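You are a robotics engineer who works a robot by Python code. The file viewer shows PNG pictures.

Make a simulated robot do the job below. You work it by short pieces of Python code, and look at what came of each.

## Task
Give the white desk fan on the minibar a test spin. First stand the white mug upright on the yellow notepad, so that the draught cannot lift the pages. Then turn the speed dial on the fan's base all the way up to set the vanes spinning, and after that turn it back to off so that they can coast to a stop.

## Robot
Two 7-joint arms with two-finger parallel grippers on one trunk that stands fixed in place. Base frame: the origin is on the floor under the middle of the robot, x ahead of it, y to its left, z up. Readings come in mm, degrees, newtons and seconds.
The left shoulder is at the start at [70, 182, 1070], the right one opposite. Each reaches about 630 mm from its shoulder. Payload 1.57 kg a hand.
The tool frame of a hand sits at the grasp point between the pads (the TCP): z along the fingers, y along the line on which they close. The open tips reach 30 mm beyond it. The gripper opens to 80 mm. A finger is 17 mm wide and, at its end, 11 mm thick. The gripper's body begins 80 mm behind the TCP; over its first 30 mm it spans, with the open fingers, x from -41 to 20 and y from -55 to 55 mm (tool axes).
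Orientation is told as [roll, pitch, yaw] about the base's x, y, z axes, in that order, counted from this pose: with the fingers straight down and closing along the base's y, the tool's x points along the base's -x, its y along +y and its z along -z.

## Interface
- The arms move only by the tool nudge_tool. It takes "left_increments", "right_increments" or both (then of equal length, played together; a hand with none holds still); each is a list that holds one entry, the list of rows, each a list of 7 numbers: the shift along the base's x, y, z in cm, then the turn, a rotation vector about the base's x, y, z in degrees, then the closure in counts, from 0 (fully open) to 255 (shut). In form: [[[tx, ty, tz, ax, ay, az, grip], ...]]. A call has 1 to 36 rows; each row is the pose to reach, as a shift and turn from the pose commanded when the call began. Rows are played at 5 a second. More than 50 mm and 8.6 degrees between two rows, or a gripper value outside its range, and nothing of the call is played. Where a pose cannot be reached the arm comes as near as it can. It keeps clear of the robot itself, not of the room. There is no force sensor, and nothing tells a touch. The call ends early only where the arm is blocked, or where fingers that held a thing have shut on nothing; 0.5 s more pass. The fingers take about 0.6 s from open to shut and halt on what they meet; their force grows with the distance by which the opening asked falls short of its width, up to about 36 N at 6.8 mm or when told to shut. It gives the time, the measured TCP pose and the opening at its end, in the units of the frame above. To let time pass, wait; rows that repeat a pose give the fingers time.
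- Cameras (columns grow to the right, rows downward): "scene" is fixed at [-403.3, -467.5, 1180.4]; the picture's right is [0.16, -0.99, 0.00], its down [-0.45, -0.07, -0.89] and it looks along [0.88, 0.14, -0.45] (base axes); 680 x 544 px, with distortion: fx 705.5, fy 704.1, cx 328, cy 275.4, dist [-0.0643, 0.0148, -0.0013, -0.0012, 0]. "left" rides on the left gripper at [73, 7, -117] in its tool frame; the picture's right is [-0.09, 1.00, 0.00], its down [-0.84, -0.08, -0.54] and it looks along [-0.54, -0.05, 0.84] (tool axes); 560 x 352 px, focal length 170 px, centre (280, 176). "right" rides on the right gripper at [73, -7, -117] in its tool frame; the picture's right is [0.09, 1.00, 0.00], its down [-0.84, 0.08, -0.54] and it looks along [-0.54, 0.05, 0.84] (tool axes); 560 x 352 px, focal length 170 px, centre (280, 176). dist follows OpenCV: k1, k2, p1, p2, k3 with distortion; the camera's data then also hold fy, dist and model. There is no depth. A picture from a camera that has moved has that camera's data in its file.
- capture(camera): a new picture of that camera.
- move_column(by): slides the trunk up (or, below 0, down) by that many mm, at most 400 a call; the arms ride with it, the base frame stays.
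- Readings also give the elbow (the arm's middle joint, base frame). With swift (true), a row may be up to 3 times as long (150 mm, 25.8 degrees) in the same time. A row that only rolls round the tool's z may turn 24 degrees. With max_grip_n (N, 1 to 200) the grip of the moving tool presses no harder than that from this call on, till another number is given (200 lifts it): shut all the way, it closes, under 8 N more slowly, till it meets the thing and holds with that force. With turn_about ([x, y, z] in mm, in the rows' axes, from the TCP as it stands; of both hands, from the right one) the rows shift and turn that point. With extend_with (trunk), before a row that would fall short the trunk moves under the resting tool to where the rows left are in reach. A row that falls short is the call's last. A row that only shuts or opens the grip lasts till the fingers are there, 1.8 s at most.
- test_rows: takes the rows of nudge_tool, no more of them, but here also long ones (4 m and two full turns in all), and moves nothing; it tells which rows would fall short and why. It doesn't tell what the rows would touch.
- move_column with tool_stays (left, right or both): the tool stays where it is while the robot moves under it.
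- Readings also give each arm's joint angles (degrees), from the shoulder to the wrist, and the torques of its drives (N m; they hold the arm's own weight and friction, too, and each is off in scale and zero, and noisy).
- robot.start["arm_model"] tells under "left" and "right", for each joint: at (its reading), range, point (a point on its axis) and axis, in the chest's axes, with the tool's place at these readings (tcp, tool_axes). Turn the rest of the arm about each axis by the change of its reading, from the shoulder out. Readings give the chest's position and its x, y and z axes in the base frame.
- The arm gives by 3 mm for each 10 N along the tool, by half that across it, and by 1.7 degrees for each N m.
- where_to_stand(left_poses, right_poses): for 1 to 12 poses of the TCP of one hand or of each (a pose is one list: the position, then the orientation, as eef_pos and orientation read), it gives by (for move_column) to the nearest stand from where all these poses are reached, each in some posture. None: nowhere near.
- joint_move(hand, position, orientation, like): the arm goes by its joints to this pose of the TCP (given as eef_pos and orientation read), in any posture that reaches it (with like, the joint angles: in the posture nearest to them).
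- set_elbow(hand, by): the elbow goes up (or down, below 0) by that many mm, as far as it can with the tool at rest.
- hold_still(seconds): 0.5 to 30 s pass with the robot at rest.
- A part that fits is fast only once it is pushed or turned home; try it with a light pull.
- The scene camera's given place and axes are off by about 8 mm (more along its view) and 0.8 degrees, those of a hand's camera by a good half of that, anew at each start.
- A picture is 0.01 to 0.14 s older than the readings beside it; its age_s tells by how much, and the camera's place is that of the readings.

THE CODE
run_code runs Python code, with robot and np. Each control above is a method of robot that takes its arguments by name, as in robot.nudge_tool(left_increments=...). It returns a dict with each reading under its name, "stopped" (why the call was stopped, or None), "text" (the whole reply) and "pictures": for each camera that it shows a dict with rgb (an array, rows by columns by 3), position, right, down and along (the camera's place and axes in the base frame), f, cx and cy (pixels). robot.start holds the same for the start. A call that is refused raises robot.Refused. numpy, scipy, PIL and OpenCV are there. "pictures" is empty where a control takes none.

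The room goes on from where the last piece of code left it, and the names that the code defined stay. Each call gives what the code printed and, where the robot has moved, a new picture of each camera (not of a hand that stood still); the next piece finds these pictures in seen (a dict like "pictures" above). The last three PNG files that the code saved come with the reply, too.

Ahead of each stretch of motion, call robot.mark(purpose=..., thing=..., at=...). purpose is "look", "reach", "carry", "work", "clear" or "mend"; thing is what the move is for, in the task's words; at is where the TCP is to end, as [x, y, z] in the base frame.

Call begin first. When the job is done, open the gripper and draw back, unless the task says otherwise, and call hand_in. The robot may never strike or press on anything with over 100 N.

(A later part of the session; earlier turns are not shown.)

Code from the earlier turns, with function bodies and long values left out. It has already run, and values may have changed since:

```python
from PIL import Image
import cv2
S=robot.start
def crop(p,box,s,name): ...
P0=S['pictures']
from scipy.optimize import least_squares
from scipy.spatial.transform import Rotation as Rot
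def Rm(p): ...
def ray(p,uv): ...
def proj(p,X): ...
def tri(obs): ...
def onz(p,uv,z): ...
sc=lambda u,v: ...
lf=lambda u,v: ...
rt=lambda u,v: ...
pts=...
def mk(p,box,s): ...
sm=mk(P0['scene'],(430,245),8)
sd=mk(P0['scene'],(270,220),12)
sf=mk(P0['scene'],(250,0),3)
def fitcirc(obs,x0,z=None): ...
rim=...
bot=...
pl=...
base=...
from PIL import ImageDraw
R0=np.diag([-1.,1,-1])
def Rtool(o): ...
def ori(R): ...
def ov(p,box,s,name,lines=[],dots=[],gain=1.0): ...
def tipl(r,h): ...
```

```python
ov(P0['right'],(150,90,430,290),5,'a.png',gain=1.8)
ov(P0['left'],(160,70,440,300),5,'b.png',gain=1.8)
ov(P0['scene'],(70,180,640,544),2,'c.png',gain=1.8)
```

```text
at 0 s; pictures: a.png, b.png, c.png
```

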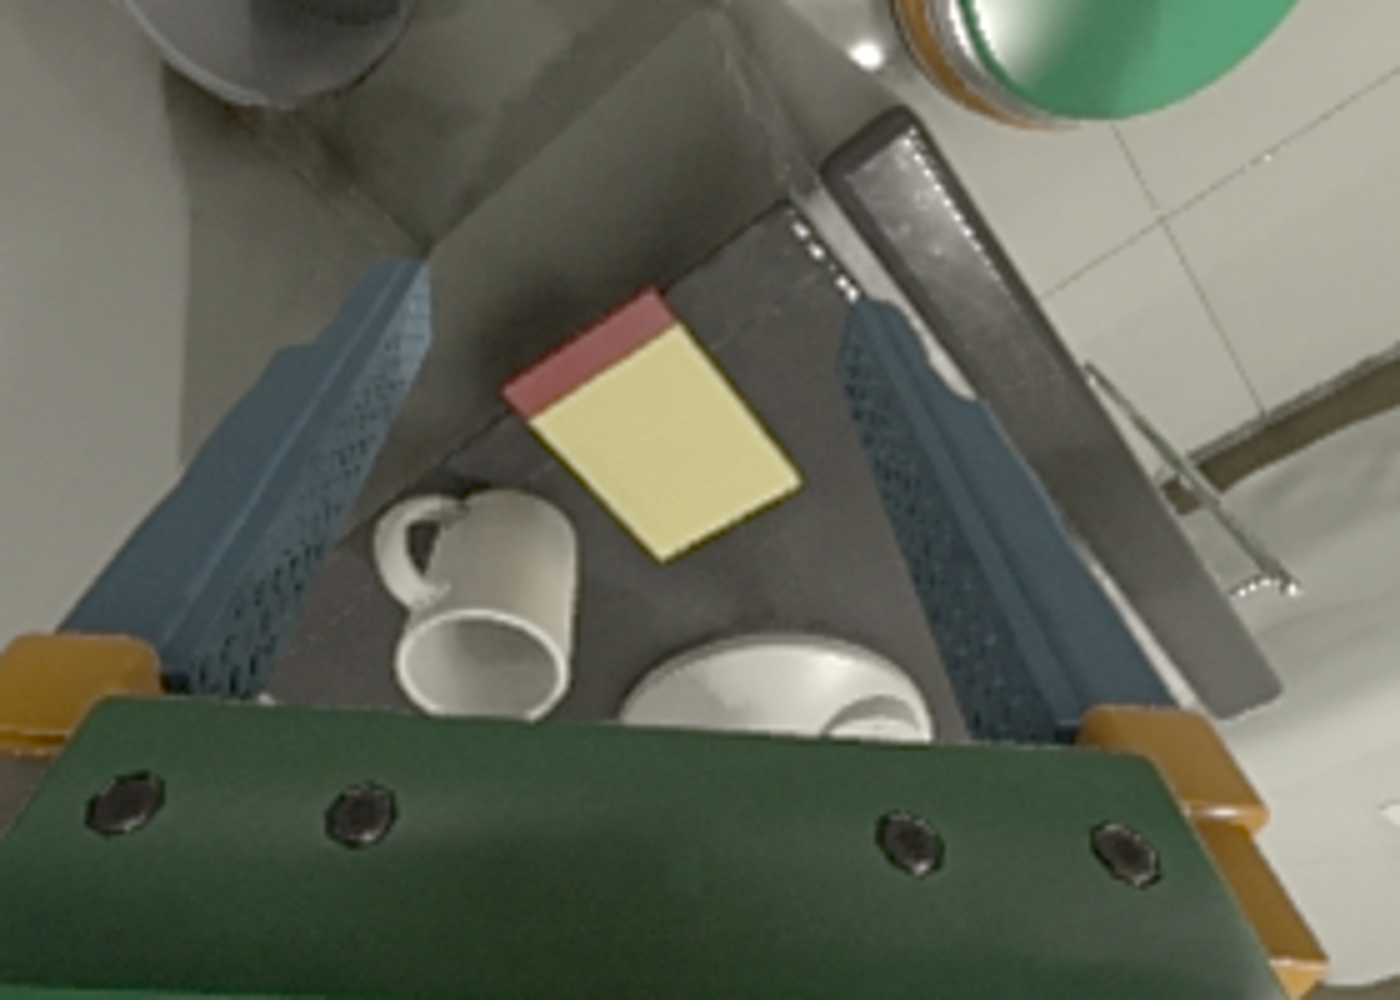

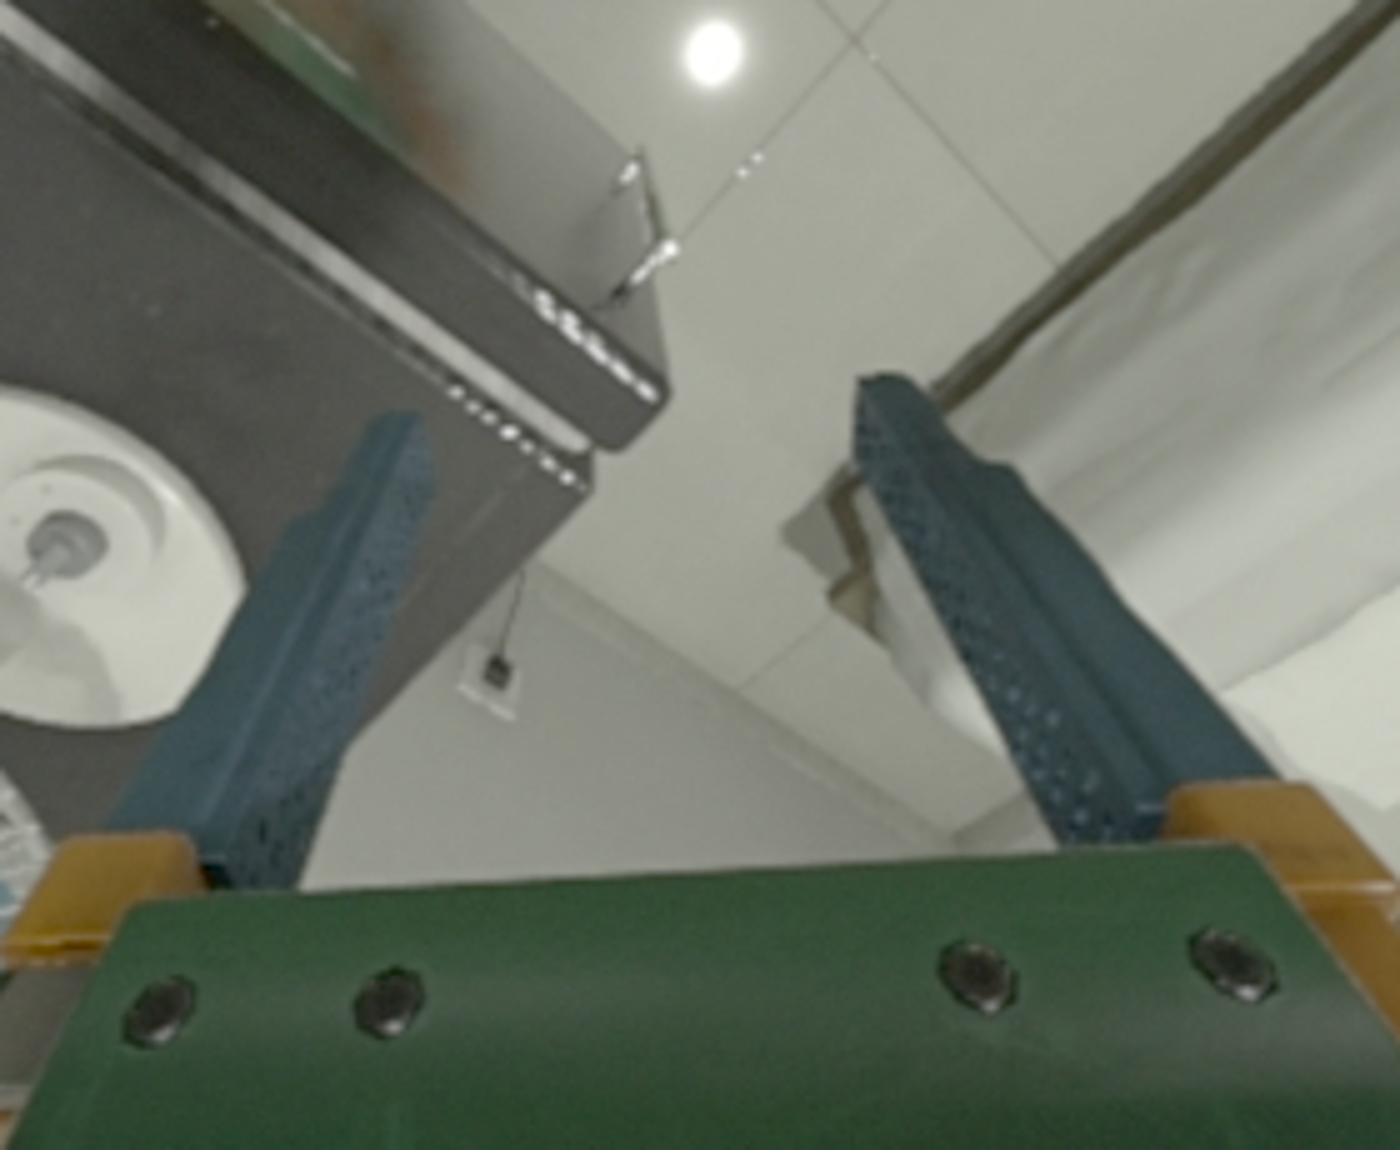

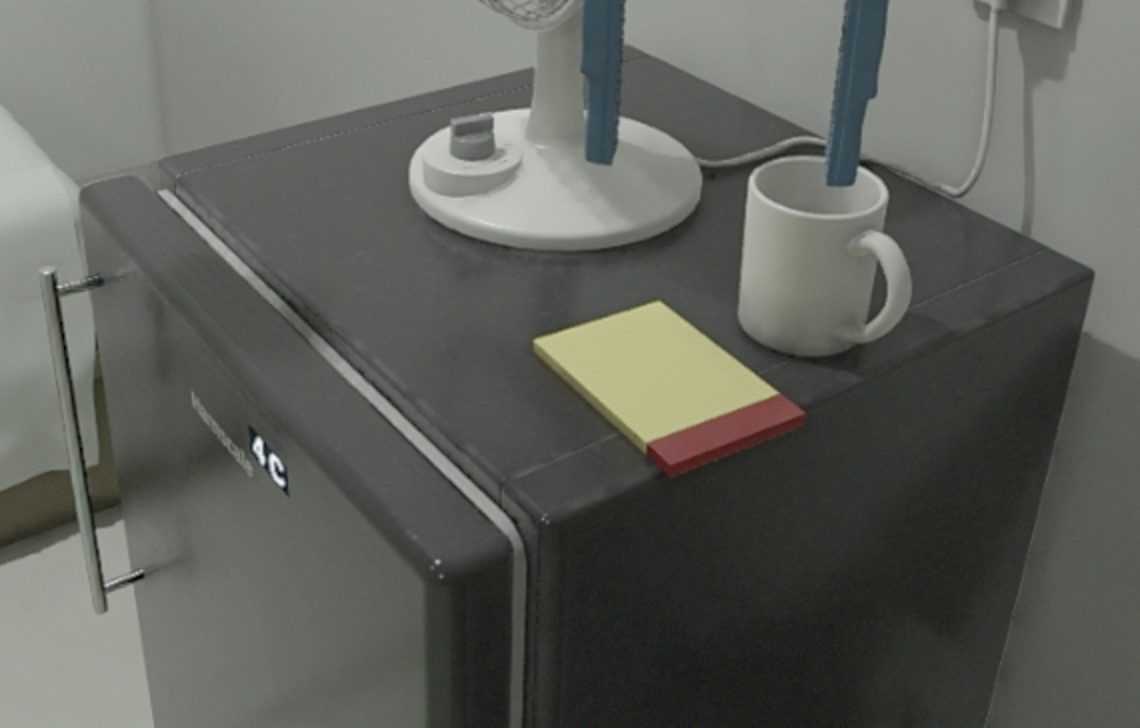

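```python
for k in P0: P0[k]['cam']=k
ra=mk(P0['right'],(150,90),5); la=mk(P0['left'],(160,70),5); sa=mk(P0['scene'],(70,180),2); sg=mk(P0['scene'],(350,0),4)
rg=mk(P0['right'],(180,120),6); lg=mk(P0['left'],(190,120),6); ld=mk(P0['left'],(150,155),16); lh=mk(P0['left'],(0,130),5)
CI={'scene':0,'right':1,'left':2}
def cor(p,x=None):
    x=CAL if x is None else x
    c=x[6*CI[p['cam']]:][:6];R=Rm(p);q=dict(p);q['position']=np.array(p['position'])+R.T@c[:3]
    R2=Rot.from_rotvec(c[3:6],degrees=True).as_matrix()@R;q['right'],q['down'],q['along']=R2;return q
def T(r,h,X): return Rtool(r[h+'_orientation'])@np.array(X,float)+np.array(r[h+'_eef_pos'])
known=[(sg(103,1049),T(S,'right',[8.5,40,30])),(sg(533,1091),T(S,'right',[8.5,-40,30])),
(rg(334,131),T(S,'right',[8.5,-40,30])),(rg(845,177),T(S,'right',[8.5,40,30])),(rg(339,228),T(S,'right',[-8.5,-40,30])),(rg(823,268),T(S,'right',[-8.5,40,30])),
(lg(325,193),T(S,'left',[8.5,-40,30])),(lg(850,150),T(S,'left',[8.5,40,30])),(lg(846,245),T(S,'left',[-8.5,40,30])),(lg(345,284),T(S,'left',[-8.5,-40,30]))]
screws=[('right',[sg(570,480),sg(481,475),sg(260,460),sg(172,455)]),('right',[ra(126,803),ra(362,815),ra(910,844),ra(1126,854)]),('left',[la(160,1012),la(390,1002),la(978,975),la(1233,965)])]
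free={k:list(pts[k]) for k in 'ABCDEF'}
free['htop']=[sa(48,269),ra(1295,588),la(670,248)]
free['hbot']=[sa(101,611),ra(1089,366),la(640,150)]
free['m2']=[sd(625,490),ld(208,307)]
free['m3']=[sd(405,525),ld(307,205)]
free['ptr']=[sd(515,210),ld(258,503)]
free['logo']=[sf(130,277),lh(410,718)]
free['tile']=[ra(1161,219),la(855,39)]
zgroups=[list('ABEF'),['m2','m3']]
circ={'rim':(rim,[327,-526,822,40]),'bot':(bot,[326,-523,729,36])}
def BA():
    names=list(free);cn=list(circ)
    x0=np.r_[np.zeros(18),[15,18,33,-80],np.concatenate([tri(free[k])[0] for k in names]),np.concatenate([circ[k][1] for k in cn])]
    def un(x):
        F={k:x[22+3*i:25+3*i] for i,k in enumerate(names)};o=22+3*len(names)
        return F,{k:x[o+4*i:o+4*i+4] for i,k in enumerate(cn)}
    def r(x,v=False):
        F,C=un(x);out=[x[:18]/np.array([5,5,8,.5,.5,.5]+[3,3,4,.35,.35,.35]*2)];cache={}
        def cp(p):
            if id(p) not in cache: cache[id(p)]=cor(p,x)
            return cache[id(p)]
        for (p,uv),X in known:
            out.append((proj(cp(p),X)[0]-uv)/1.0)
            if v: print('known',p['cam'],out[-1])
        a,y1,y2,z=x[18:22]
        for h,L in screws:
            for (p,uv),y in zip(L,[-y2,-y1,y1,y2]): out.append((proj(cp(p),T(S,h,[a,y,z]))[0]-uv)/1.0)
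        for k in names:
            e=[(proj(cp(p),F[k])[0]-uv) for p,uv in free[k]];out+= [q/.5 for q in e]
            if v: print(k,F[k],np.concatenate(e))
        for g in zgroups: out.append(np.diff([F[k][2] for k in g])/.3)
        out.append([F['tile'][2]/2])
        for k in cn:
            e=np.array([np.linalg.norm(onz(cp(p),uv,C[k][2])[:2]-C[k][:2])-C[k][3] for p,uv in circ[k][0]]);out.append(e/1.5)
            if v: print(k,C[k],e)
        out.append((C['rim'][:2]-C['bot'][:2])/1.)
        return np.concatenate(out)
    s=least_squares(r,x0,loss='soft_l1',f_scale=1.5);r(s.x,True);print(np.round(s.x[:22],2).tolist());return s.x[:18],*un(s.x)
CAL,F,C=BA()
cc=lambda obs:[(cor(p),uv) for p,uv in obs]
print('plinth',*fitcirc(cc(pl),[460,-296,760,35]));print('base',*fitcirc(cc(base),[496,-350,740,107]))
print('handle',*tri(cc([sm(750,630),rt(133,545)])))
```

```text
known scene [ 0.9 -0.5]
known scene [-0.8 -1. ]
known right [-0.2 -0.2]
known right [-0.6 -0.5]
known right [-0.1 -0. ]
known right [-0.6 -0.2]
known left [ 0.5 -0.4]
known left [-0.4 -0.5]
known left [-1.   0.3]
known left [0.7 0.2]
A [ 266.7 -366.2  746.4] [-0.4 -0.1 -1.7  0.4  0.1  0.1]
B [ 325.5 -434.3  746.6] [-0.1 -0.  -0.1  0.3 -0.2 -0.4]
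C [ 223.4 -522.6  746.9] [-0.1  0.2 -0.2  0.3  0.1  0. ]
D [ 164.7 -454.9  746. ] [ 0.2 -0.1  0.4 -1.  -0.1  0.7]
E [ 179.9 -440.9  746.7] [ 0.1  0.   0.1 -0.1  0.   0.1]
F [ 239.  -508.6  746.9] [ 0.3  0.4  0.2  0.1  0.6 -0. ]
htop [362.2  -7.6 696.5] [-0.4  0.4  0.1  0.8 -1.   0.4]
hbot [362.8  -6.8 378.9] [ 0.2 -0.1 -0.1 -0.4  0.7 -0.3]
m2 [ 438.1 -316.8  776.2] [-0.  -0.1 -0.1 -0. ]
m3 [ 423.1 -294.5  776.3] [ 0.1  0.1  0.1 -0. ]
ptr [ 454.8 -300.7  802.4] [ 0.1 -0.2  0.2 -0.3]
logo [ 439.9 -277.4 1002.7] [ 0.  -0.2  0.  -0.1]
tile [324.7 248.2   0.1] [-0.2 -0.   0.1 -0. ]
rim [ 325.3 -520.7  834.    40.6] [-1.1 -0.7  0.3  1.3 -0.3 -1.2  0.4  1.2 -0.4 -1.6 -0.3 -0.1  0.2 -0.1  0.2 -0.2  1.4  0.2  2.1 -0.5 -0.1  0.1 -0.4]
bot [ 325.1 -520.3  741.5   36.8] [ 0.1  0.3  0.9  0.5 -0.9 -0.7  0.9  0.4 -0.2 -1.2 -0.3]
[1.82, -3.41, -17.81, -0.28, 0.51, 1.37, 2.95, 3.3, -1.05, 0.4, -0.08, -0.18, -6.43, 1.34, 2.39, -0.35, 0.35, 0.14, 18.49, 18.3, 33.31, -86.91]
plinth [ 447.6 -292.5  774.9   33.7] [ 0.5  0.3 -0.7  0.  -0.   0.4  0.9 -0.4 -1.6  2.3 -1.1 -0.4  0. ]
base [ 486.4 -344.9  752.1  105.9] [-1.4  4.   2.   0.4 -3.5 -1.1  1.   3.1  0.  -2.6 -1.7 -1.4 -0.6 -0.9  1.4 -1.1 -2.5  5.   0. ]
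handle [ 285.1 -573.7  795.8] [0.1 0.1]
at 0 s; pictures: none, as the robot has not moved
```

```python
ring=[sf(135,62),sf(230,290),sf(165,477),sf(75,250),sf(199,130),sf(213,420),sf(102,400),sf(95,110),lh(0,520),lh(240,437),lh(430,412),lh(620,447),lh(740,540),lh(790,660)]
cap=[lh(105,815),lh(160,695),lh(300,590),lh(460,558),lh(580,600),lh(620,690),lh(580,785),lh(450,885),lh(270,935),lh(150,900),sf(130,177),sf(173,270),sf(148,372),sf(100,270)]
eq=[sf(310,0),sf(350,100),sf(372,220),sf(378,290),sf(328,530),sf(275,580),lh(330,330),lh(600,360),lh(755,445),lh(838,555)]
def fanax(x):
    az,el=np.radians(x[3:5]);return np.array([np.cos(az)*np.cos(el),np.sin(az)*np.cos(el),np.sin(el)])
def rr(x):
    n=fanax(x);out=[]
    for obs,d,r in((cap,0,x[5]),(ring,x[6],x[7]),(eq,x[8],x[9])):
        c=x[:3]-n*d;u=np.cross(n,[0,0,1]);u/=np.linalg.norm(u);w=np.cross(u,n);a=np.linspace(0,2*np.pi,1441)[:,None]
        X=c+r*(u*np.cos(a)+w*np.sin(a))
        for p,uv in cc(obs):
            q=proj(p,X);i=np.argmin(np.linalg.norm(q[:-1]-uv,axis=1));t=q[i+1]-q[i];t/=np.linalg.norm(t);e=q[i]-uv;out.append(t[0]*e[1]-t[1]*e[0])
    return out
s=least_squares(rr,[440,-277,1002,126,5,40,8,85,55,140]);FAN=s.x;print(FAN,s.fun)
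n=fanax(FAN);u=np.cross(n,[0,0,1]);u/=np.linalg.norm(u);w=np.cross(u,n);a=np.linspace(0,2*np.pi,73)[:,None]
def fring(d,r): return FAN[:3]-n*d+r*(u*np.cos(a)+w*np.sin(a))
prof=[(0,FAN[5]),(FAN[6],FAN[7]),(18,FAN[9]*.85),(32,FAN[9]*.97),(FAN[8],FAN[9])]
ov(cor(P0['scene']),(250,0,450,310),4,'a.png',[fring(*q) for q in prof])
ov(cor(P0['left']),(0,130,240,352),5,'b.png',[fring(*q) for q in prof])
```

```text
[ 441.5 -279.4 1003.1  124.5    0.4   39.2    5.    83.    43.   130.7] [ 0.1 -0.7  0.3  0.1 -0.4  0.3  0.2 -0.7  0.1 -0.  -0.1  0.5  0.5  0.6  0.6  0.3  0.5  0.5  0.1 -0.4  0.4 -0.2 -0.  -0.5  0.1 -0.3 -1.2  0.4  0.1 -0.2 -0.3
  0.4 -0.5  1.  -0.4  0.9 -0.1 -1.3]
at 0 s; pictures: a.png, b.png
```

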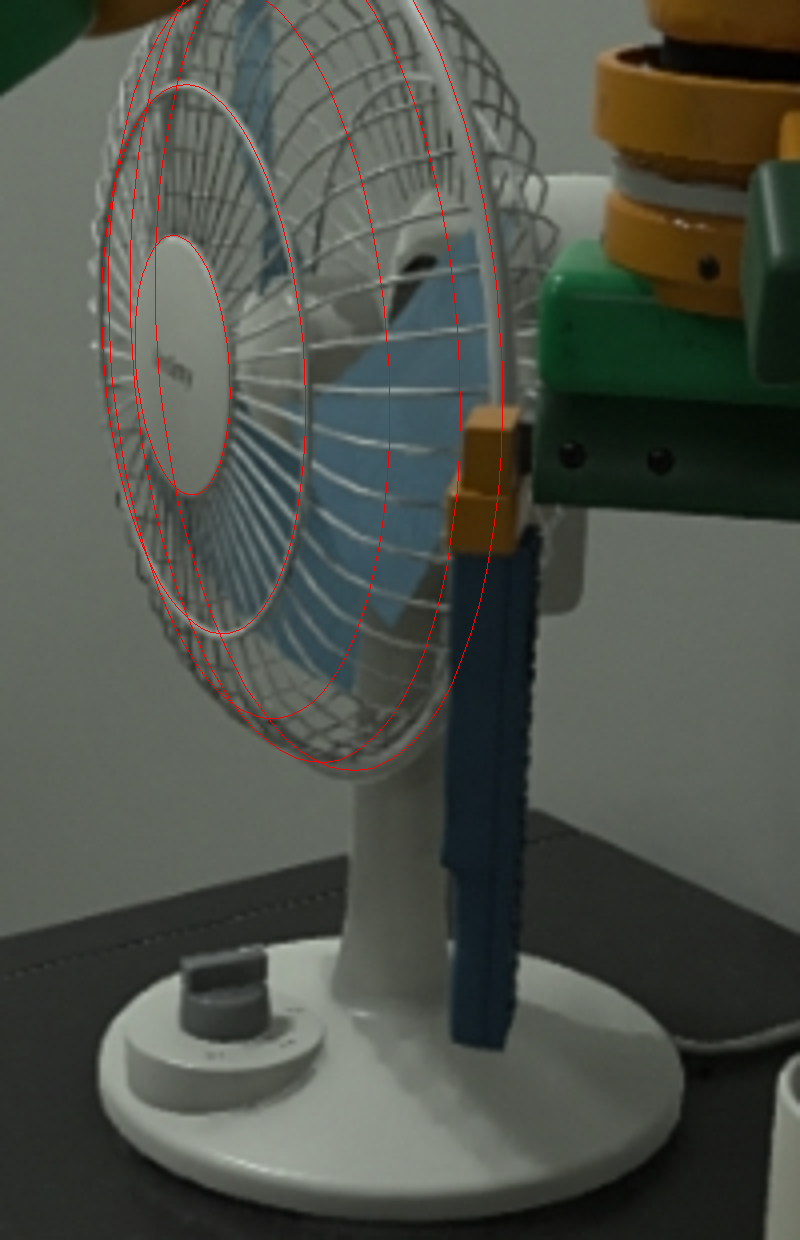

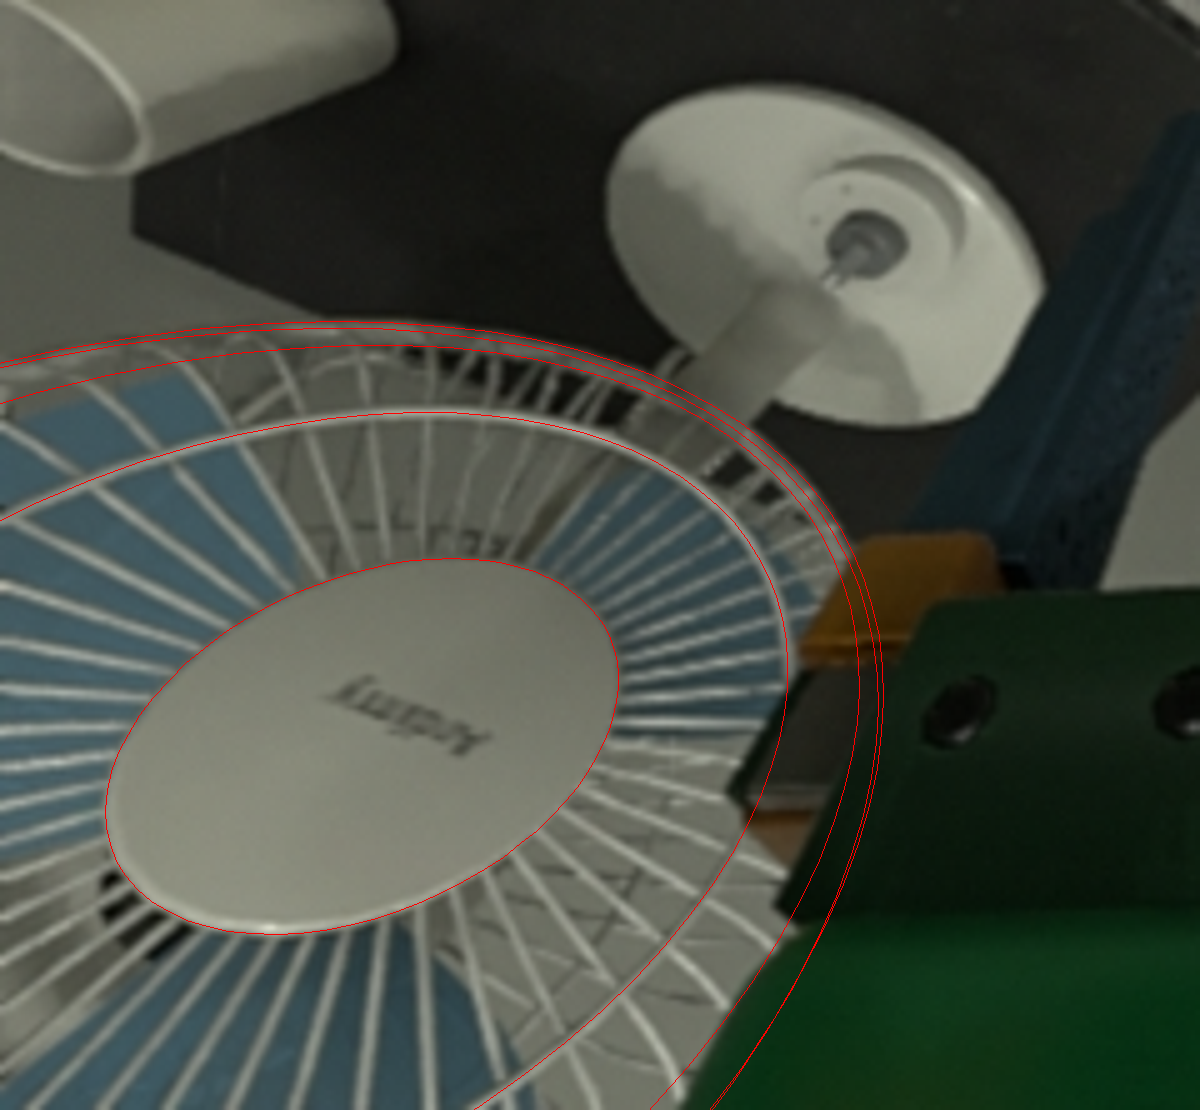

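```python
AM=S['arm_model']
def FK(h,q,chest,cax=np.eye(3)):
    m=AM[h];R=np.eye(3);t=np.zeros(3);P=[];A=[]
    for i in range(7):
        p=np.array(m['point'][i]);ax=np.array(m['axis'][i]);ax/=np.linalg.norm(ax)
        P.append(R@p+t);A.append(R@ax);Ri=Rot.from_rotvec(ax*np.radians(q[i]-m['at'][i])).as_matrix()
        t=t+R@(p-Ri@p);R=R@Ri
    tcp=R@np.array(m['tcp'])+t;Rt=R@np.array(m['tool_axes']).T;Cm=np.array(cax).T
    return Cm@tcp+chest,Cm@Rt,np.array(P)@Cm.T+chest,np.array(A)@Cm.T
ch=np.array(S['chest position']);print(FK('right',S['right_joint angles'],ch,S['chest axes'])[:3])
for q4 in (2,5,10,20,30,40,60):
    q=list(S['right_joint angles']);q[3]=q4;P=FK('right',q,ch)[2];print(q4,np.linalg.norm(P[5]-P[1]))
def box(x,y,z,st=7):
    g=np.meshgrid(*[np.linspace(a,b,max(2,int(abs(b-a)/st)+1)) for a,b in(x,y,z)]);return np.stack(g,-1).reshape(-1,3)
def cyl(r,z0,z1):
    a=np.linspace(0,2*np.pi,24,endpoint=False);return np.array([[r*np.cos(t),r*np.sin(t),z] for t in a for z in np.linspace(z0,z1,int(abs(z1-z0)/8)+2)])
def gparts(gap):
    g=gap/2
    return {'fing':np.r_[box((-9,9),(g,g+12),(-10,30)),box((-9,9),(-g-12,-g),(-10,30)),box((-13,13),(g,g+15),(-95,-10)),box((-13,13),(-g-15,-g),(-95,-10))],
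     'body':np.r_[box((-20,20),(-42,42),(-100,-80)),box((-41,20),(-44,44),(-122,-85))],'wrist':np.r_[cyl(37,-155,-115),cyl(38,-248,-155)],'cam':box((35,102),(-23,9),(-152,-105))}
DIAL=np.array([447.6,-292.5]);BASEC=np.array([485.5,-345.5]);TOP=738.
def d_cage(X):
    v=X-FAN[:3];d=-v@n;r=np.linalg.norm(v+d[:,None]*n,axis=1)
    pr=np.array([(-3,0),(-2,39),(3,83),(10,112),(22,126),(40,134),(48,134),(70,126),(85,105),(95,55),(190,50),(190,0)],float)
    return np.array([-cv2.pointPolygonTest(pr.astype(np.float32),(float(a),float(b)),True) for a,b in zip(d,r)])
def d_cyl(X,c,r,z1):
    a=np.linalg.norm(X[:,:2]-c,axis=1)-r;b=X[:,2]-z1
    return np.where((a>0)&(b>0),np.hypot(a,b),np.maximum(a,b))
MUGT=np.array([251.,-440])
def clear(t,R,gap,mug=MUGT,mz=843):
    o={}
    for k,X in gparts(gap).items():
        X=X@R.T+t
        for nm,d in dict(cage=d_cage(X),mug=d_cyl(X,mug,41,mz),stem=d_cyl(X,BASEC+np.array([10,-14.]),32,1000),base=d_cyl(X,BASEC,107,762),top=X[:,2]-747).items():
            if nm not in o or d.min()<o[nm][0]: o[nm]=(round(float(d.min())),k)
    return o
def dialpose(az,e,flip=False,back=0,dial=None,zt=778.5,d=8):
    dial=DIAL if dial is None else dial
    R=Rtool([0,-(90-e),az-180])
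    if flip: R=R@np.diag([-1.,-1,1])
    h=np.array([np.cos(np.radians(az)),np.sin(np.radians(az))])
    tip=np.r_[dial-d*h,zt+8.5*np.cos(np.radians(e))]
    return tip-(30+back)*R[:,2],R
for e in (20,25,30,35,40):
    for az in (210,205,200,195,190):
        print(e,az,clear(*dialpose(az,e),45))
    for az in (90,85,80,75,70):
        t,R=dialpose(az,e);W=t-210*R[:,2];print('   ',e,az,W,round(np.linalg.norm(W[:2]-[70,-182])))
```

```text
(array([  74.9, -465. ,  989.3]), array([[-1.,  0., -0.],
       [ 0.,  1., -0.],
       [ 0., -0., -1.]]), array([[  70. , -129.9, 1068.7],
       [  70. , -182.1, 1068.7],
       [ 116.3, -217.3, 1098.7],
       [ 210.1, -316. , 1171.7],
       [ 176.3, -373.1, 1187.7],
       [  74.9, -464.6, 1199.3],
       [  75. , -464.7, 1144.3]]))
2 420.6517038894025
5 421.48927125463536
10 422.2441146549493
20 421.34640431727314
30 417.247109321705
40 409.97758084795396
60 386.1741371680679
20 210 {'cage': (32, 'body'), 'mug': (-12, 'wrist'), 'stem': (15, 'fing'), 'base': (16, 'fing'), 'top': (-10, 'cam')}
20 205 {'cage': (33, 'body'), 'mug': (-6, 'wrist'), 'stem': (15, 'fing'), 'base': (16, 'fing'), 'top': (-10, 'cam')}
20 200 {'cage': (35, 'body'), 'mug': (4, 'wrist'), 'stem': (14, 'fing'), 'base': (16, 'fing'), 'top': (-10, 'cam')}
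20 195 {'cage': (38, 'body'), 'mug': (19, 'wrist'), 'stem': (14, 'fing'), 'base': (16, 'fing'), 'top': (-10, 'cam')}
20 190 {'cage': (41, 'body'), 'mug': (36, 'wrist'), 'stem': (15, 'fing'), 'base': (16, 'fing'), 'top': (-10, 'cam')}
    20 90 [447.6 -75.  868.6] 392
    20 85 [466.6 -75.8 868.6] 411
    20 80 [485.4 -78.3 868.6] 428
    20 75 [503.9 -82.4 868.6] 445
    20 70 [522.  -88.1 868.6] 462
25 210 {'cage': (21, 'body'), 'mug': (3, 'cam'), 'stem': (15, 'fing'), 'base': (16, 'fing'), 'top': (4, 'cam')}
25 205 {'cage': (23, 'body'), 'mug': (8, 'cam'), 'stem': (15, 'fing'), 'base': (16, 'fing'), 'top': (4, 'cam')}
25 200 {'cage': (25, 'body'), 'mug': (18, 'wrist'), 'stem': (14, 'fing'), 'base': (16, 'fing'), 'top': (4, 'cam')}
25 195 {'cage': (27, 'body'), 'mug': (30, 'wrist'), 'stem': (14, 'fing'), 'base': (16, 'fing'), 'top': (4, 'cam')}
25 190 {'cage': (31, 'body'), 'mug': (44, 'wrist'), 'stem': (14, 'fing'), 'base': (16, 'fing'), 'top': (4, 'cam')}
    25 90 [447.6 -83.  887.6] 390
    25 85 [465.9 -83.8 887.6] 408
    25 80 [484.  -86.2 887.6] 425
    25 75 [501.8 -90.1 887.6] 441
    25 70 [519.3 -95.6 887.6] 457
30 210 {'cage': (11, 'body'), 'mug': (3, 'cam'), 'stem': (15, 'fing'), 'base': (16, 'fing'), 'top': (18, 'cam')}
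30 205 {'cage': (13, 'body'), 'mug': (8, 'cam'), 'stem': (15, 'fing'), 'base': (16, 'fing'), 'top': (18, 'cam')}
30 200 {'cage': (15, 'body'), 'mug': (18, 'cam'), 'stem': (14, 'fing'), 'base': (16, 'fing'), 'top': (18, 'cam')}
30 195 {'cage': (17, 'body'), 'mug': (33, 'cam'), 'stem': (14, 'fing'), 'base': (16, 'fing'), 'top': (18, 'cam')}
30 190 {'cage': (21, 'body'), 'mug': (49, 'cam'), 'stem': (14, 'fing'), 'base': (16, 'fing'), 'top': (18, 'cam')}
    30 90 [447.6 -92.7 905.9] 388
    30 85 [465.  -93.4 905.9] 405
    30 80 [482.3 -95.7 905.9] 421
    30 75 [499.3 -99.5 905.9] 437
    30 70 [ 516.  -104.7  905.9] 453
35 210 {'cage': (1, 'body'), 'mug': (4, 'cam'), 'stem': (15, 'fing'), 'base': (16, 'fing'), 'top': (31, 'fing')}
35 205 {'cage': (3, 'body'), 'mug': (8, 'cam'), 'stem': (15, 'fing'), 'base': (16, 'fing'), 'top': (31, 'fing')}
35 200 {'cage': (5, 'body'), 'mug': (19, 'cam'), 'stem': (14, 'fing'), 'base': (16, 'fing'), 'top': (31, 'fing')}
35 195 {'cage': (8, 'body'), 'mug': (33, 'cam'), 'stem': (13, 'fing'), 'base': (16, 'fing'), 'top': (31, 'fing')}
35 190 {'cage': (11, 'body'), 'mug': (49, 'cam'), 'stem': (14, 'fing'), 'base': (16, 'fing'), 'top': (31, 'fing')}
    35 90 [ 447.6 -103.9  923.1] 386
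    35 85 [ 464.  -104.6  923.1] 402
    35 80 [ 480.3 -106.8  923.1] 417
    35 75 [ 496.4 -110.3  923.1] 432
    35 70 [ 512.1 -115.3  923.1] 447
40 210 {'cage': (-10, 'body'), 'mug': (6, 'cam'), 'stem': (15, 'fing'), 'base': (16, 'fing'), 'top': (31, 'fing')}
40 205 {'cage': (-8, 'body'), 'mug': (11, 'cam'), 'stem': (14, 'fing'), 'base': (16, 'fing'), 'top': (31, 'fing')}
40 200 {'cage': (-6, 'body'), 'mug': (21, 'cam'), 'stem': (14, 'fing'), 'base': (16, 'fing'), 'top': (31, 'fing')}
40 195 {'cage': (-2, 'body'), 'mug': (34, 'cam'), 'stem': (13, 'fing'), 'base': (16, 'fing'), 'top': (31, 'fing')}
40 190 {'cage': (1, 'body'), 'mug': (50, 'cam'), 'stem': (13, 'fing'), 'base': (16, 'fing'), 'top': (31, 'fing')}
    40 90 [ 447.6 -116.6  939.3] 383
    40 85 [ 462.9 -117.3  939.3] 398
    40 80 [ 478.1 -119.3  939.3] 413
    40 75 [ 493.1 -122.6  939.3] 427
    40 70 [ 507.7 -127.3  939.3] 441
at 0 s; pictures: none, as the robot has not moved
```

```python
MUG=np.array([325.2,-520.5]);GY=30.
gdir=np.array([np.cos(np.radians(GY+90)),np.sin(np.radians(GY+90))])
Rg=Rtool([0,0,GY]);tg=np.r_[MUG+38.3*gdir,829];tp=np.r_[MUGT+38.3*gdir,838]
poses=[list(tg)+[0,0,GY],list(tg+[0,0,55])+[0,0,GY],list(tp)+[0,0,GY]]+[list(dialpose(a,30)[0])+list(ori(dialpose(a,30)[1])) for a in (203,170,140,110,90,82)]
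poses=[[float(v) for v in p] for p in poses]
print(robot.where_to_stand(right_poses=poses)['text'])
RNG=np.array(AM['right']['range'])
def IK(t,R,q0,chest,elz=None):
    def r(q):
        a,b,P,_=FK('right',q,chest)
        return np.r_[a-t,Rot.from_matrix(b@R.T).as_rotvec(degrees=True)*4,0.02*(q-q0),[] if elz is None else [0.05*(P[3][2]-elz)]]
    s=least_squares(r,np.clip(q0,RNG[:,0]+.1,RNG[:,1]-.1),bounds=(RNG[:,0],RNG[:,1]));return s.x,np.linalg.norm(s.fun[:6])
def interp(a,b,k):
    rv=Rot.from_matrix(b[1]@a[1].T).as_rotvec()
    return [(a[0]+(b[0]-a[0])*s,Rot.from_rotvec(rv*s).as_matrix()@a[1]) for s in np.linspace(0,1,k+1)[1:]]
c2=ch+[0,0,-130]
st=(np.array(S['right_eef_pos'])+[0,0,-130],Rtool([0,0,0]))
path=interp(st,(tg+[0,0,55],Rg),4)+[(tg,Rg),(tp,Rg),(tp+[0,0,60],Rg)]+interp((tp+[0,0,60],Rg),dialpose(203,30),6)+[dialpose(a,30) for a in range(193,80,-10)]
q=np.array(S['right_joint angles'])
for t,R in path:
    q,e=IK(t,R,q,c2);print(t,q,round(e,1),FK('right',q,c2)[2][3])
```

```text
by: None
[ 134.6 -471.4  865.1] [118.8  26.   67.2  91.2  63.7  97.9  48.3] 0.0 [ 229.6 -296.2 1037.6]
[ 191.8 -476.7  871.4] [117.   22.5  71.1  80.8  66.2 101.   55.2] 0.0 [ 238.9 -285.2 1034.1]
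[ 248.9 -482.   877.7] [116.7  23.1  74.7  64.3  69.2 103.9  64.2] 0.0 [ 239.  -287.4 1031.4]
[ 306.1 -487.3  884. ] [118.5  32.1  78.5  32.5  73.  107.7  80.3] 0.0 [ 220.  -316.5 1026.4]
[ 306.1 -487.3  829. ] [108.6  25.8  83.7  50.8  75.5  99.   71.3] 0.0 [ 246.  -297.2 1001.9]
[ 231.9 -406.8  838. ] [110.6   1.6  78.6 102.7  67.4  95.5  42.6] 0.0 [ 272.  -210.  1020.2]
[ 231.9 -406.8  898. ] [118.2   3.   71.5  91.9  60.2 104.   46.6] 0.0 [ 257.5 -214.7 1048.5]
[ 265.  -388.9  881.8] [118.5   1.1  76.4  96.4  67.8 104.6  49.4] 0.0 [ 258.7 -208.  1048.2]
[ 298.2 -371.1  865.6] [118.3  -0.6  82.2 101.6  76.5 104.   51. ] 0.0 [ 260.7 -201.7 1046.1]
[ 331.4 -353.2  849.4] [117.8  -2.   89.2 106.6  86.4 102.6  51.3] 0.0 [ 263.3 -196.7 1042.1]
[ 364.6 -335.3  833.2] [116.8  -2.7  97.7 110.8  97.6 100.8  50.2] 0.0 [ 266.7 -194.  1035.7]
[ 397.8 -317.4  817.1] [115.   -2.3 107.6 112.9 110.1  99.2  47.7] 0.0 [ 271.1 -194.3 1026.1]
[ 431.  -299.5  800.9] [112.   -1.  118.6 112.  123.3  98.   44.2] 0.0 [ 276.6 -198.  1011.6]
[ 430.1 -296.5  800.9] [114.6  -7.8 121.6 122.3 131.4  92.1  46.1] 0.0 [ 273.6 -171.3 1020.2]
[ 429.6 -293.4  800.9] [117.3 -15.5 125.9 130.2 141.2  84.6  49.6] 0.0 [ 267.1 -141.1 1026.5]
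[ 429.8 -290.3  800.9] [121.5 -23.  132.9 135.3 151.9  73.4  52.9] 0.0 [ 254.6 -111.7 1034.7]
[ 430.4 -287.2  800.9] [131.8 -23.  146.8 136.6 164.   57.1  46.6] 3.0 [ 235.5 -107.8 1062.7]
[ 431.6 -284.3  800.9] [133.9 -23.  147.  133.9 164.   48.2  51.8] 27.6 [ 230.8 -107.7 1068.7]
[ 433.2 -281.7  800.9] [134.9 -23.  147.  129.3 164.   37.5  57.9] 50.9 [ 228.7 -107.7 1071.2]
[ 435.3 -279.3  800.9] [134.  -23.  147.  121.  164.   23.   65.5] 71.0 [ 230.7 -107.7 1068.9]
[ 437.8 -277.4  800.9] [127.9 -23.  147.  100.4 164.   -5.6  76.5] 84.0 [ 243.6 -107.7 1050.9]
[ 440.6 -275.9  800.9] [108.2 -23.  147.   53.9 159.8 -59.   93.8] 72.9 [ 271.1 -107.9  986. ]
[ 443.6 -275.   800.9] [102.6 -23.  147.   42.6 158.1 -73.3 101.1] 49.7 [ 274.8 -107.9  965.9]
[ 446.7 -274.5  800.9] [100.9 -23.  147.   38.9 158.6 -80.6 106.3] 24.6 [ 275.5 -107.9  960. ]
[ 449.8 -274.7  800.9] [100.  -22.5 146.6  36.4 160.1 -86.4 110.5] 0.0 [ 276.4 -109.8  957. ]
at 0 s; pictures: scene
```

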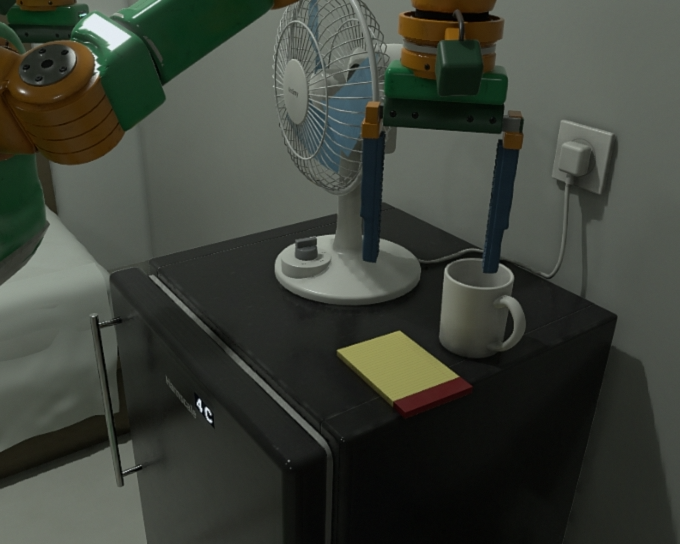

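```python
for i,p in enumerate(poses): print(i,np.round(p),robot.where_to_stand(right_poses=[p])['text'])
def swivel(P):
    a=P[5]-P[1];a/=np.linalg.norm(a);up=np.array([0,0,1.])-a*a[2];up/=np.linalg.norm(up);rgt=np.cross(a,up);e=P[3]-P[1]
    return np.degrees(np.arctan2(e@rgt,e@up))
def IKs(t,R,q0,chest,psi):
    def r(q):
        a,b,P,_=FK('right',q,chest)
        return np.r_[a-t,Rot.from_matrix(b@R.T).as_rotvec(degrees=True)*4,(swivel(P)-psi+180)%360-180]
    s=least_squares(r,q0,method='lm');return s.x,np.linalg.norm(s.fun)
wr=lambda q:(q+180)%360-180
for psi in (0,30,60,90,120):
    q=np.array(S['right_joint angles'])
    for t,R in path[:13]: q,e=IKs(t,R,q,c2,psi)
    print('psi',psi)
    for az in (203,190,175,160,145,130,115,100,90,83):
        q,e=IKs(*dialpose(az,30),q,c2,psi);print('  ',az,q,round(e,1),FK('right',q,c2)[2][3])
```

```text
0 [ 306. -487.  829.    0.    0.   30.] by: 0.0
1 [ 306. -487.  884.    0.    0.   30.] by: 0.0
2 [ 232. -407.  838.    0.    0.   30.] by: 0.0
3 [ 431. -300.  801.    0.  -60.   23.] by: 0.0
4 [ 430. -289.  801.   -0.  -60.  -10.] by: 0.0
5 [ 434. -281.  801.    0.  -60.  -40.] by: 0.0
6 [ 441. -276.  801.    0.  -60.  -70.] by: -100.0
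7 [ 448. -275.  801.   -0.  -60.  -90.] by: -100.0
8 [ 450. -275.  801.   -0.  -60.  -98.] by: None
psi 0
   203 [145.2  29.1 145.1 112.   97.3  53.6  27.8] 0.0 [ 190.1 -299.1 1080.8]
   190 [147.2  23.5 148.3 124.9 122.5  50.5  15.3] 0.0 [ 191.5 -279.6 1093.8]
   175 [146.6  16.  157.4 134.5 155.   51.8   4.4] 0.0 [ 201.1 -250.3 1101.4]
   160 [144.6   7.4 169.9 136.6 188.2  52.7  -1.2] 0.0 [ 212.8 -213.7 1102.8]
   145 [142.3  -0.6 181.  130.6 221.2  50.8  -8.9] 0.0 [ 220.9 -179.  1098.6]
   130 [138.5  -6.4 187.4 118.  252.4  51.7 -22.4] 0.0 [ 229.7 -154.7 1087.2]
   115 [132.1 -10.  189.2 100.4 277.4  58.9 -36.2] 0.0 [ 243.5 -140.2 1066.9]
   100 [122.4 -11.9 187.7  77.6 294.4  71.6 -47. ] 0.0 [ 261.4 -133.9 1035. ]
   90 [113.1 -12.2 185.3  57.6 301.9  83.  -53.5] 0.0 [ 274.4 -133.7 1002.8]
   83 [103.  -12.  182.9  36.3 305.   93.6 -60.1] 0.0 [ 282.8 -135.6  965.7]
psi 30
   203 [161.   49.7 153.2 112.   81.2  28.   28.3] 0.0 [ 132.1 -355.  1059.4]
   190 [161.8  46.2 155.5 124.9 130.6  28.  -10.5] 0.0 [ 134.1 -345.8 1070.6]
   175 [155.9  41.4 166.7 134.6 171.1  43.2 -32.8] 0.0 [ 155.  -330.2 1077.1]
   160 [146.4  34.2 182.8 136.6 198.4  59.5 -34.9] 0.0 [ 188.7 -303.6 1078.3]
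   145 [138.2  25.3 196.5 130.6 222.6  69.8 -32.9] 0.0 [ 219.  -269.5 1074.7]
   130 [131.6  17.4 205.2 118.  243.2  76.3 -33.4] 0.0 [ 241.  -237.9 1064.9]
   115 [124.8  10.8 209.6 100.4 259.2  82.6 -36.9] 0.0 [ 258.6 -212.  1047.4]
   100 [116.4   5.  211.4  77.7 270.7  90.5 -42.7] 0.0 [ 274.  -189.4 1019.8]
   90 [108.8   0.9 211.6  57.6 275.7  97.  -48.7] 0.0 [ 282.8 -173.5  991.9]
   83 [100.3  -3.5 211.3  36.3 277.  102.6 -56.6] 0.0 [ 287.  -157.2  959.8]
psi 60
   203 [183.5  71.3 151.5 112.    2.1   7.8  93.4] 0.0 [  85.8 -392.2 1000.9]
   190 [182.6  69.6 153.4 124.9   6.9 -15.8  97.1] 0.0 [  86.8 -390.2 1007.1]
   175 [163.4  67.8 174.3 134.5  12.3 -44.1 105.4] 0.0 [ 114.1 -385.  1010.6]
   160 [137.6  60.4 202.9 136.6  22.4 -69.7 115.3] 0.0 [ 162.6 -367.6 1011.2]
   145 [122.5  48.5 220.9 130.6  36.2 -87.8 125.1] 0.0 [ 210.  -335.9 1009.3]
   130 [114.7  37.1 230.3 118.   49.6 -98.5 132. ] 0.0 [ 243.5 -299.9 1004. ]
   115 [ 109.1   27.2  235.3  100.4   60.1 -104.9  134.8] 0.0 [ 265.4 -265.5  994.1]
   100 [ 103.5   17.9  238.1   77.7   67.  -109.5  133.5] 0.0 [ 280.3 -230.9  978.3]
   90 [  98.9   10.6  239.4   57.6   69.1 -111.8  129.2] 0.0 [ 287.2 -203.1  962.3]
   83 [  94.     2.8  239.9   36.4   68.1 -112.2  122.1] 0.0 [ 289.2 -173.3  943.9]
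psi 90
   203 [120.4  98.6 234.2 112.  -80.8  27.5 162.3] 0.0 [  63.7 -400.8  921. ]
   190 [ 119.3   98.9  233.8  125.  -127.7   31.5  215.4] 0.0 [  62.4 -400.7  920.4]
   175 [ 171.    94.4  180.5  134.6 -153.4   53.9  249.7] 0.0 [  89.4 -399.9  919.7]
   160 [ 251.6  104.1   99.   136.7 -159.4   80.5  267.8] 0.0 [ 142.  -388.5  919.5]
   145 [ 261.2  119.9   89.9  130.6 -156.7  102.   280.8] 0.0 [ 196.7 -360.3  920.1]
   130 [ 263.7  133.9   88.3  118.  -150.9  115.4  290.7] 0.0 [ 236.5 -323.9  920.7]
   115 [ 264.7  145.8   88.3  100.4 -145.4  122.5  297.4] 0.0 [ 262.2 -286.5  921.3]
   100 [ 265.2  157.    88.7   77.7 -142.   124.9  300.3] 0.0 [ 278.9 -247.   921.6]
   90 [ 265.4  165.7   88.9   57.6 -141.6  123.8  299.3] 0.0 [ 286.4 -214.4  921.8]
   83 [ 265.5  174.9   89.    36.4 -143.   119.8  295.6] 0.0 [ 288.7 -179.4  921.9]
psi 120
   203 [ 169.1  118.7 -154.7  112.   262.9   53.1  163.1] 0.0 [  71.7 -378.4  841. ]
   190 [ 167.4  120.7 -156.6  125.   237.3   54.3  192.3] 0.0 [  67.3 -374.6  833.7]
   175 [ 177.5  121.1 -172.   134.6  211.1   68.   221.3] 0.0 [  87.4 -371.1  828.8]
   160 [ 199.4  123.4 -198.6  136.6  194.1   89.2  240.4] 0.0 [ 132.  -360.8  827.9]
   145 [ 219.6  131.4 -221.1  130.6  184.8  108.9  252.6] 0.0 [ 182.3 -336.4  830.8]
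   130 [ 231.8  141.7 -232.7  118.   180.4  122.4  261.4] 0.0 [ 221.9 -303.6  837.5]
   115 [ 239.7  151.6 -238.1  100.4  179.3  129.6  269.2] 0.0 [ 249.8 -269.3  848.4]
   100 [ 246.5  161.4 -240.5   77.7  180.4  131.4  277. ] 0.0 [ 270.  -233.5  864.9]
   90 [ 251.7  169.  -241.3   57.6  181.9  128.9  282. ] 0.0 [ 280.5 -204.6  881.3]
   83 [ 256.8  177.  -241.7   36.3  183.1  123.1  285.1] 0.0 [ 285.7 -174.   899.9]
at 0 s; pictures: scene
```

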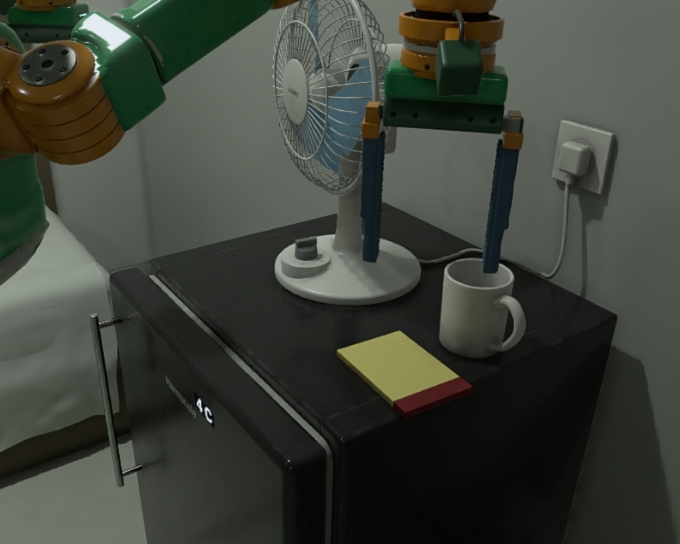

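```python
m=AM['right'];AX=[np.array(a)/np.linalg.norm(a) for a in m['axis']]
t0,Rz0,PZ,AZ=FK('right',np.zeros(7),np.zeros(3));print(t0,'\n',np.round(Rz0,2).tolist(),'\n',PZ,'\n',np.round(AZ,2).tolist())
print(swivel(FK('right',S['right_joint angles'],ch)[2]))
t0,Rz0,PZ_,AZ_=FK('left',np.zeros(7),np.zeros(3));print(t0,'\n',np.round(Rz0,2).tolist(),'\n',PZ_,'\n',np.round(AZ_,2).tolist())
```

```text
[  69.3 -181.3 -629.6] 
 [[-1.0, 0.0, 0.0], [0.0, 1.0, -0.0], [-0.0, -0.0, -1.0]] 
 [[  68.1 -127.5    0.2]
 [  68.1 -179.7    0.3]
 [  68.3 -179.9  -65.2]
 [  91.  -180.3 -218. ]
 [  68.7 -180.4 -282.5]
 [  69.  -180.7 -419.6]
 [  69.1 -180.8 -474.6]] 
 [[0.0, -1.0, 0.0], [-1.0, 0.0, -0.0], [0.0, -0.0, -1.0], [0.0, -1.0, 0.0], [0.0, -0.0, -1.0], [-0.0, -1.0, 0.0], [0.0, -0.0, -1.0]]
-75.12954858475359
[  69.2  183.  -630.6] 
 [[-1.0, -0.0, 0.0], [-0.0, 1.0, -0.0], [-0.0, -0.0, -1.0]] 
 [[  68.1  132.1   -0.4]
 [  68.1  184.4   -0.5]
 [  68.3  184.2  -66. ]
 [  90.9  183.8 -218.9]
 [  68.6  183.7 -283.4]
 [  68.9  183.4 -420.6]
 [  68.9  183.3 -475.6]] 
 [[0.0, -1.0, 0.0], [1.0, -0.0, 0.0], [-0.0, 0.0, 1.0], [0.0, -1.0, 0.0], [-0.0, 0.0, 1.0], [0.0, -1.0, 0.0], [-0.0, 0.0, 1.0]]
at 0 s; pictures: none, as the robot has not moved
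```

```python
Ry=lambda a:Rot.from_euler('y',a,degrees=True).as_matrix()
U=np.array([22.5,0,-218.5]);V=np.array([-22.5,0,-201.6])
Q4=np.linspace(12.3,160,600);L4=np.array([np.linalg.norm(U+Ry(-a)@V) for a in Q4])
def aIK(t,R,zs,psi):
    Sh=np.array([70,-182.,zs]);W=t-210*R[:,2];L=np.linalg.norm(W-Sh)
    if L>L4[0]: return []
    q4=np.interp(-L,-L4,Q4);a=(W-Sh)/L;up=np.array([0,0,1.])-a*a[2];up/=np.linalg.norm(up);rg_=np.cross(a,up)
    e=up*np.cos(np.radians(psi))+rg_*np.sin(np.radians(psi))
    a0=U+Ry(-q4)@V;a0/=np.linalg.norm(a0);e0=U-a0*(U@a0);e0/=np.linalg.norm(e0)
    Ru=np.c_[a,e,np.cross(a,e)]@np.c_[a0,e0,np.cross(a0,e0)].T
    s=-Rot.from_matrix(Ru).as_euler('YXZ',degrees=True);w_=-Rot.from_matrix((Ru@Ry(-q4)).T@R@R0.T).as_euler('ZYZ',degrees=True)
    out=[]
    for i,ss in enumerate((s,wr(np.array([s[0]+180,180-s[1],s[2]+180])))):
        for j,ww in enumerate((w_,wr(np.array([w_[0]+180,-w_[1],w_[2]+180])))):
            q=np.r_[ss,q4,ww];out.append((i,j,q,np.minimum(q-RNG[:,0],RNG[:,1]-q).min(),Sh+Ru@U,W))
    return out
def armclear(E,W,zs):
    Sh=np.array([70,-182.,zs]);X=np.r_[np.linspace(Sh,E,10),np.linspace(E,W,10)]
    return min(d_cyl(X,MUGT,41,843).min(),(X[:,2]-TOP).min(),d_cage(X).min())-48
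psis=np.arange(-180,181,10)
for zs in (1069,1010,960,920):
  print('zs',zs,' psi -180..180; columns: wrist q6<0 | q6>0 ; a=shoulder branch0, b=branch1, x=collides')
  for az in (203,195,185,175,165,155,145,135,125,115,105,95,88,83):
    row=''
    for j in (0,1):
      for psi in psis:
        so=[s for s in aIK(*dialpose(az,30),zs,psi) if s[1]==j and s[3]>2]
        row+=('|' if psi==0 else '.') if not so else ('x' if armclear(so[0][4],so[0][5],zs)<0 else ('c' if len(so)==2 else 'ab'[so[0][0]]))
      row+='   '
    print('%4d'%az,row)
```

```text
zs 1069  psi -180..180; columns: wrist q6<0 | q6>0 ; a=shoulder branch0, b=branch1, x=collides
 203 aaaaaaaaaaaaaaa...|.....a.aaaaaaaaaaa   aaaaaa....aaaaa...|.....aaaaaaaaaaaaa   
 195 aaaaaaaaaaaaaa....|.....aaaaaaaaaaaaa   aaaaaa.....aaa....|.....aa.a.aaaaaaaa   
 185 aaaaa.....aaaa....|.....aaaaaaaaaaaaa   aaaaa........a....|.....aa...aa..aaaa   
 175 aaa.........aa....|.....aaaaaaaaaaaaa   aaa...............|.....a..........aa   
 165 aaa...............|.....aaaaaaaaaaaaa   ..................|..................   
 155 aaa...............|.....aaaaaaaaaaaaa   a.................|.............aaaaa   
 145 aaa...............|....aaaaaaaaaaaaaa   aaa...............|............aaaaaa   
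 135 aaa...............|....aaaaaaaaaaaaaa   aaa...............|....aaa.....aaaaaa   
 125 aaa...............|....aaaaaaaaaaaaaa   aaa...............|....aaaa....aaaaaa   
 115 aaa...............|....aaaaaaaaaaaaaa   aaa...............|....aaaaa....aaaaa   
 105 aaa...............|...aaaaaaaaaaaaaaa   aaa...............|...aaaaaa....aaaaa   
  95 aaaa..............|...aaaaaaaaaaaaaaa   aaaa..............|...aaaaaaa...aaaaa   
  88 ..................|..................   ..................|..................   
  83 ..................|..................   ..................|..................   
zs 1010  psi -180..180; columns: wrist q6<0 | q6>0 ; a=shoulder branch0, b=branch1, x=collides
 203 aaaaa....aaaaaaa..bbbbbbbbaaaaaaaaaaa   aaaaa....aaaaaaa..bbbbbbbbaaaaaaaaaaa   
 195 aaaaaaaaaaaaaaaa..|..bbbbbaaaaaaaaaaa   aaaaa.....aaaaaa..|bbbbbb.aa...aaaaaa   
 185 aaaaa.....aaaaa...|.bbbbbbaaaaaaaaaaa   aaaaa......aaaa...|bbbbb...aaaa...aaa   
 175 aaaa.........a....|.bbbbbaaaaaaaaaaaa   aa................|.b..........aaa..a   
 165 aaa...............|..bbb.aaaaaaaaaaaa   ..................|..................   
 155 aaa...............|...b.aaaaaaaaaaaaa   ..................|..................   
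 145 aaa...............|.....aaaaaaaaaaaaa   aaa...............|.....aa.......aaaa   
 135 aaa...............|....aaaaaaaaaaaaaa   aaa...............|....aaaa.....aaaaa   
 125 aaa...............|....aaaaa....aaaaa   aaa...............|....aaaaa....aaaaa   
 115 aaa...............|...aaaaa......aaaa   aaa...............|...aaaaa......aaaa   
 105 aaa...............|...aaaa........aaa   aaa...............|...aaaa........aaa   
  95 aaa...............|...aaaaa........aa   aaa...............|...aaaaa........aa   
  88 aaaa..............|...aaaaa.......aaa   aaaa..............|...aaaaa.......aaa   
  83 ..................|..................   ..................|..................   
zs 960  psi -180..180; columns: wrist q6<0 | q6>0 ; a=shoulder branch0, b=branch1, x=collides
 203 xxx.......aaaaaaaa|bbbbb.bbcaaaaaaxxx   xxx.......aaaaaaaa|bbbbbbbbcaaaaaaxxx   
 195 xxxa.....aaaaaaaa.|b..bbbbbcaaaaaaxxx   xxxa.....aaaaaaaa.|bbbbb.bbc....aaxxx   
 185 xxxxaa.....aaaaa..|.bbbbbbbaaaaaaxxxx   xxxx.......aaaaa..|.bbb...baaaaa...xx   
 175 xxxx.........aa...|.bbbbbbbaaaaaaxxxx   x............aa...|........aaaaaax..x   
 165 xxxx..............|..bbbbbaaaaaaaxxxx   ..................|..................   
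 155 xxx...............|...bbbaaaaaaaaxxxx   ..................|...bbba...........   
 145 xxx...............|....bcaaaaaaaaxxxx   xx................|....bcaaa......xxx   
 135 xxx...............|....aaaaa....axxxx   xxx...............|....aaaaa....axxxx   
 125 xxx...............|....aaaa.......xxx   xxx...............|....aaaa.......xxx   
 115 aa................|...aaaa.........aa   aa................|...aaaa.........aa   
 105 aa................|...aaaa.........aa   aa................|...aaaa.........aa   
  95 aa................|...aaa...........a   aa................|...aaa...........a   
  88 aaa...............|...aaa...........a   aaa...............|...aaa...........a   
  83 aaaa..............|...aaaa..........a   aaaa..............|...aaaa..........a   
zs 920  psi -180..180; columns: wrist q6<0 | q6>0 ; a=shoulder branch0, b=branch1, x=collides
 203 xx.........aaaaaaaa.bbbb.bbbcaaaaxxxx   xx.........aaaaaaaa.bbbbbbbbcaaaaxxxx   
 195 xx........aaaaaaaaa.bb.bbbbbcaaaxxxxx   xx........aaaaaaaaa.bbbbbbbbc.....xxx   
 185 xxxx........aaaaa.|..bbbbbbbaaaaxxxxx   xxx.........aaaaa.|..bb..bbbaaaax...x   
 175 xxxxx.........aa..|..bbbbbbaaaaaxxxxx   ..............aa..|.....bbbaaaaaxx...   
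 165 xxxx..............|..bbbbbcaaaaaxxxxx   ..................|...bbbbcaaaaax....   
 155 xxx...............|...bbbcaaaaaaxxxxx   ..x...............|...bbbcaaaa.......   
 145 xxx...............|....bccaaaaaaxxxxx   x.................|....bccaaa.....xxx   
 135 xxx...............|....acaa.......xxx   xxx...............|....acaa.......xxx   
 125 xx................|....aaa.........xx   xx................|....aaa.........xx   
 115 xx................|...aaaa.........xx   xx................|...aaaa.........xx   
 105 xa................|...aaa...........x   xa................|...aaa...........x   
  95 aa................|...aaa...........a   aa................|...aaa...........a   
  88 .aa...............|...aa.............   .aa...............|...aa.............   
  83 .aaa..............|...aa.............   .aaa..............|...aa.............
at 0 s; pictures: none, as the robot has not moved
```

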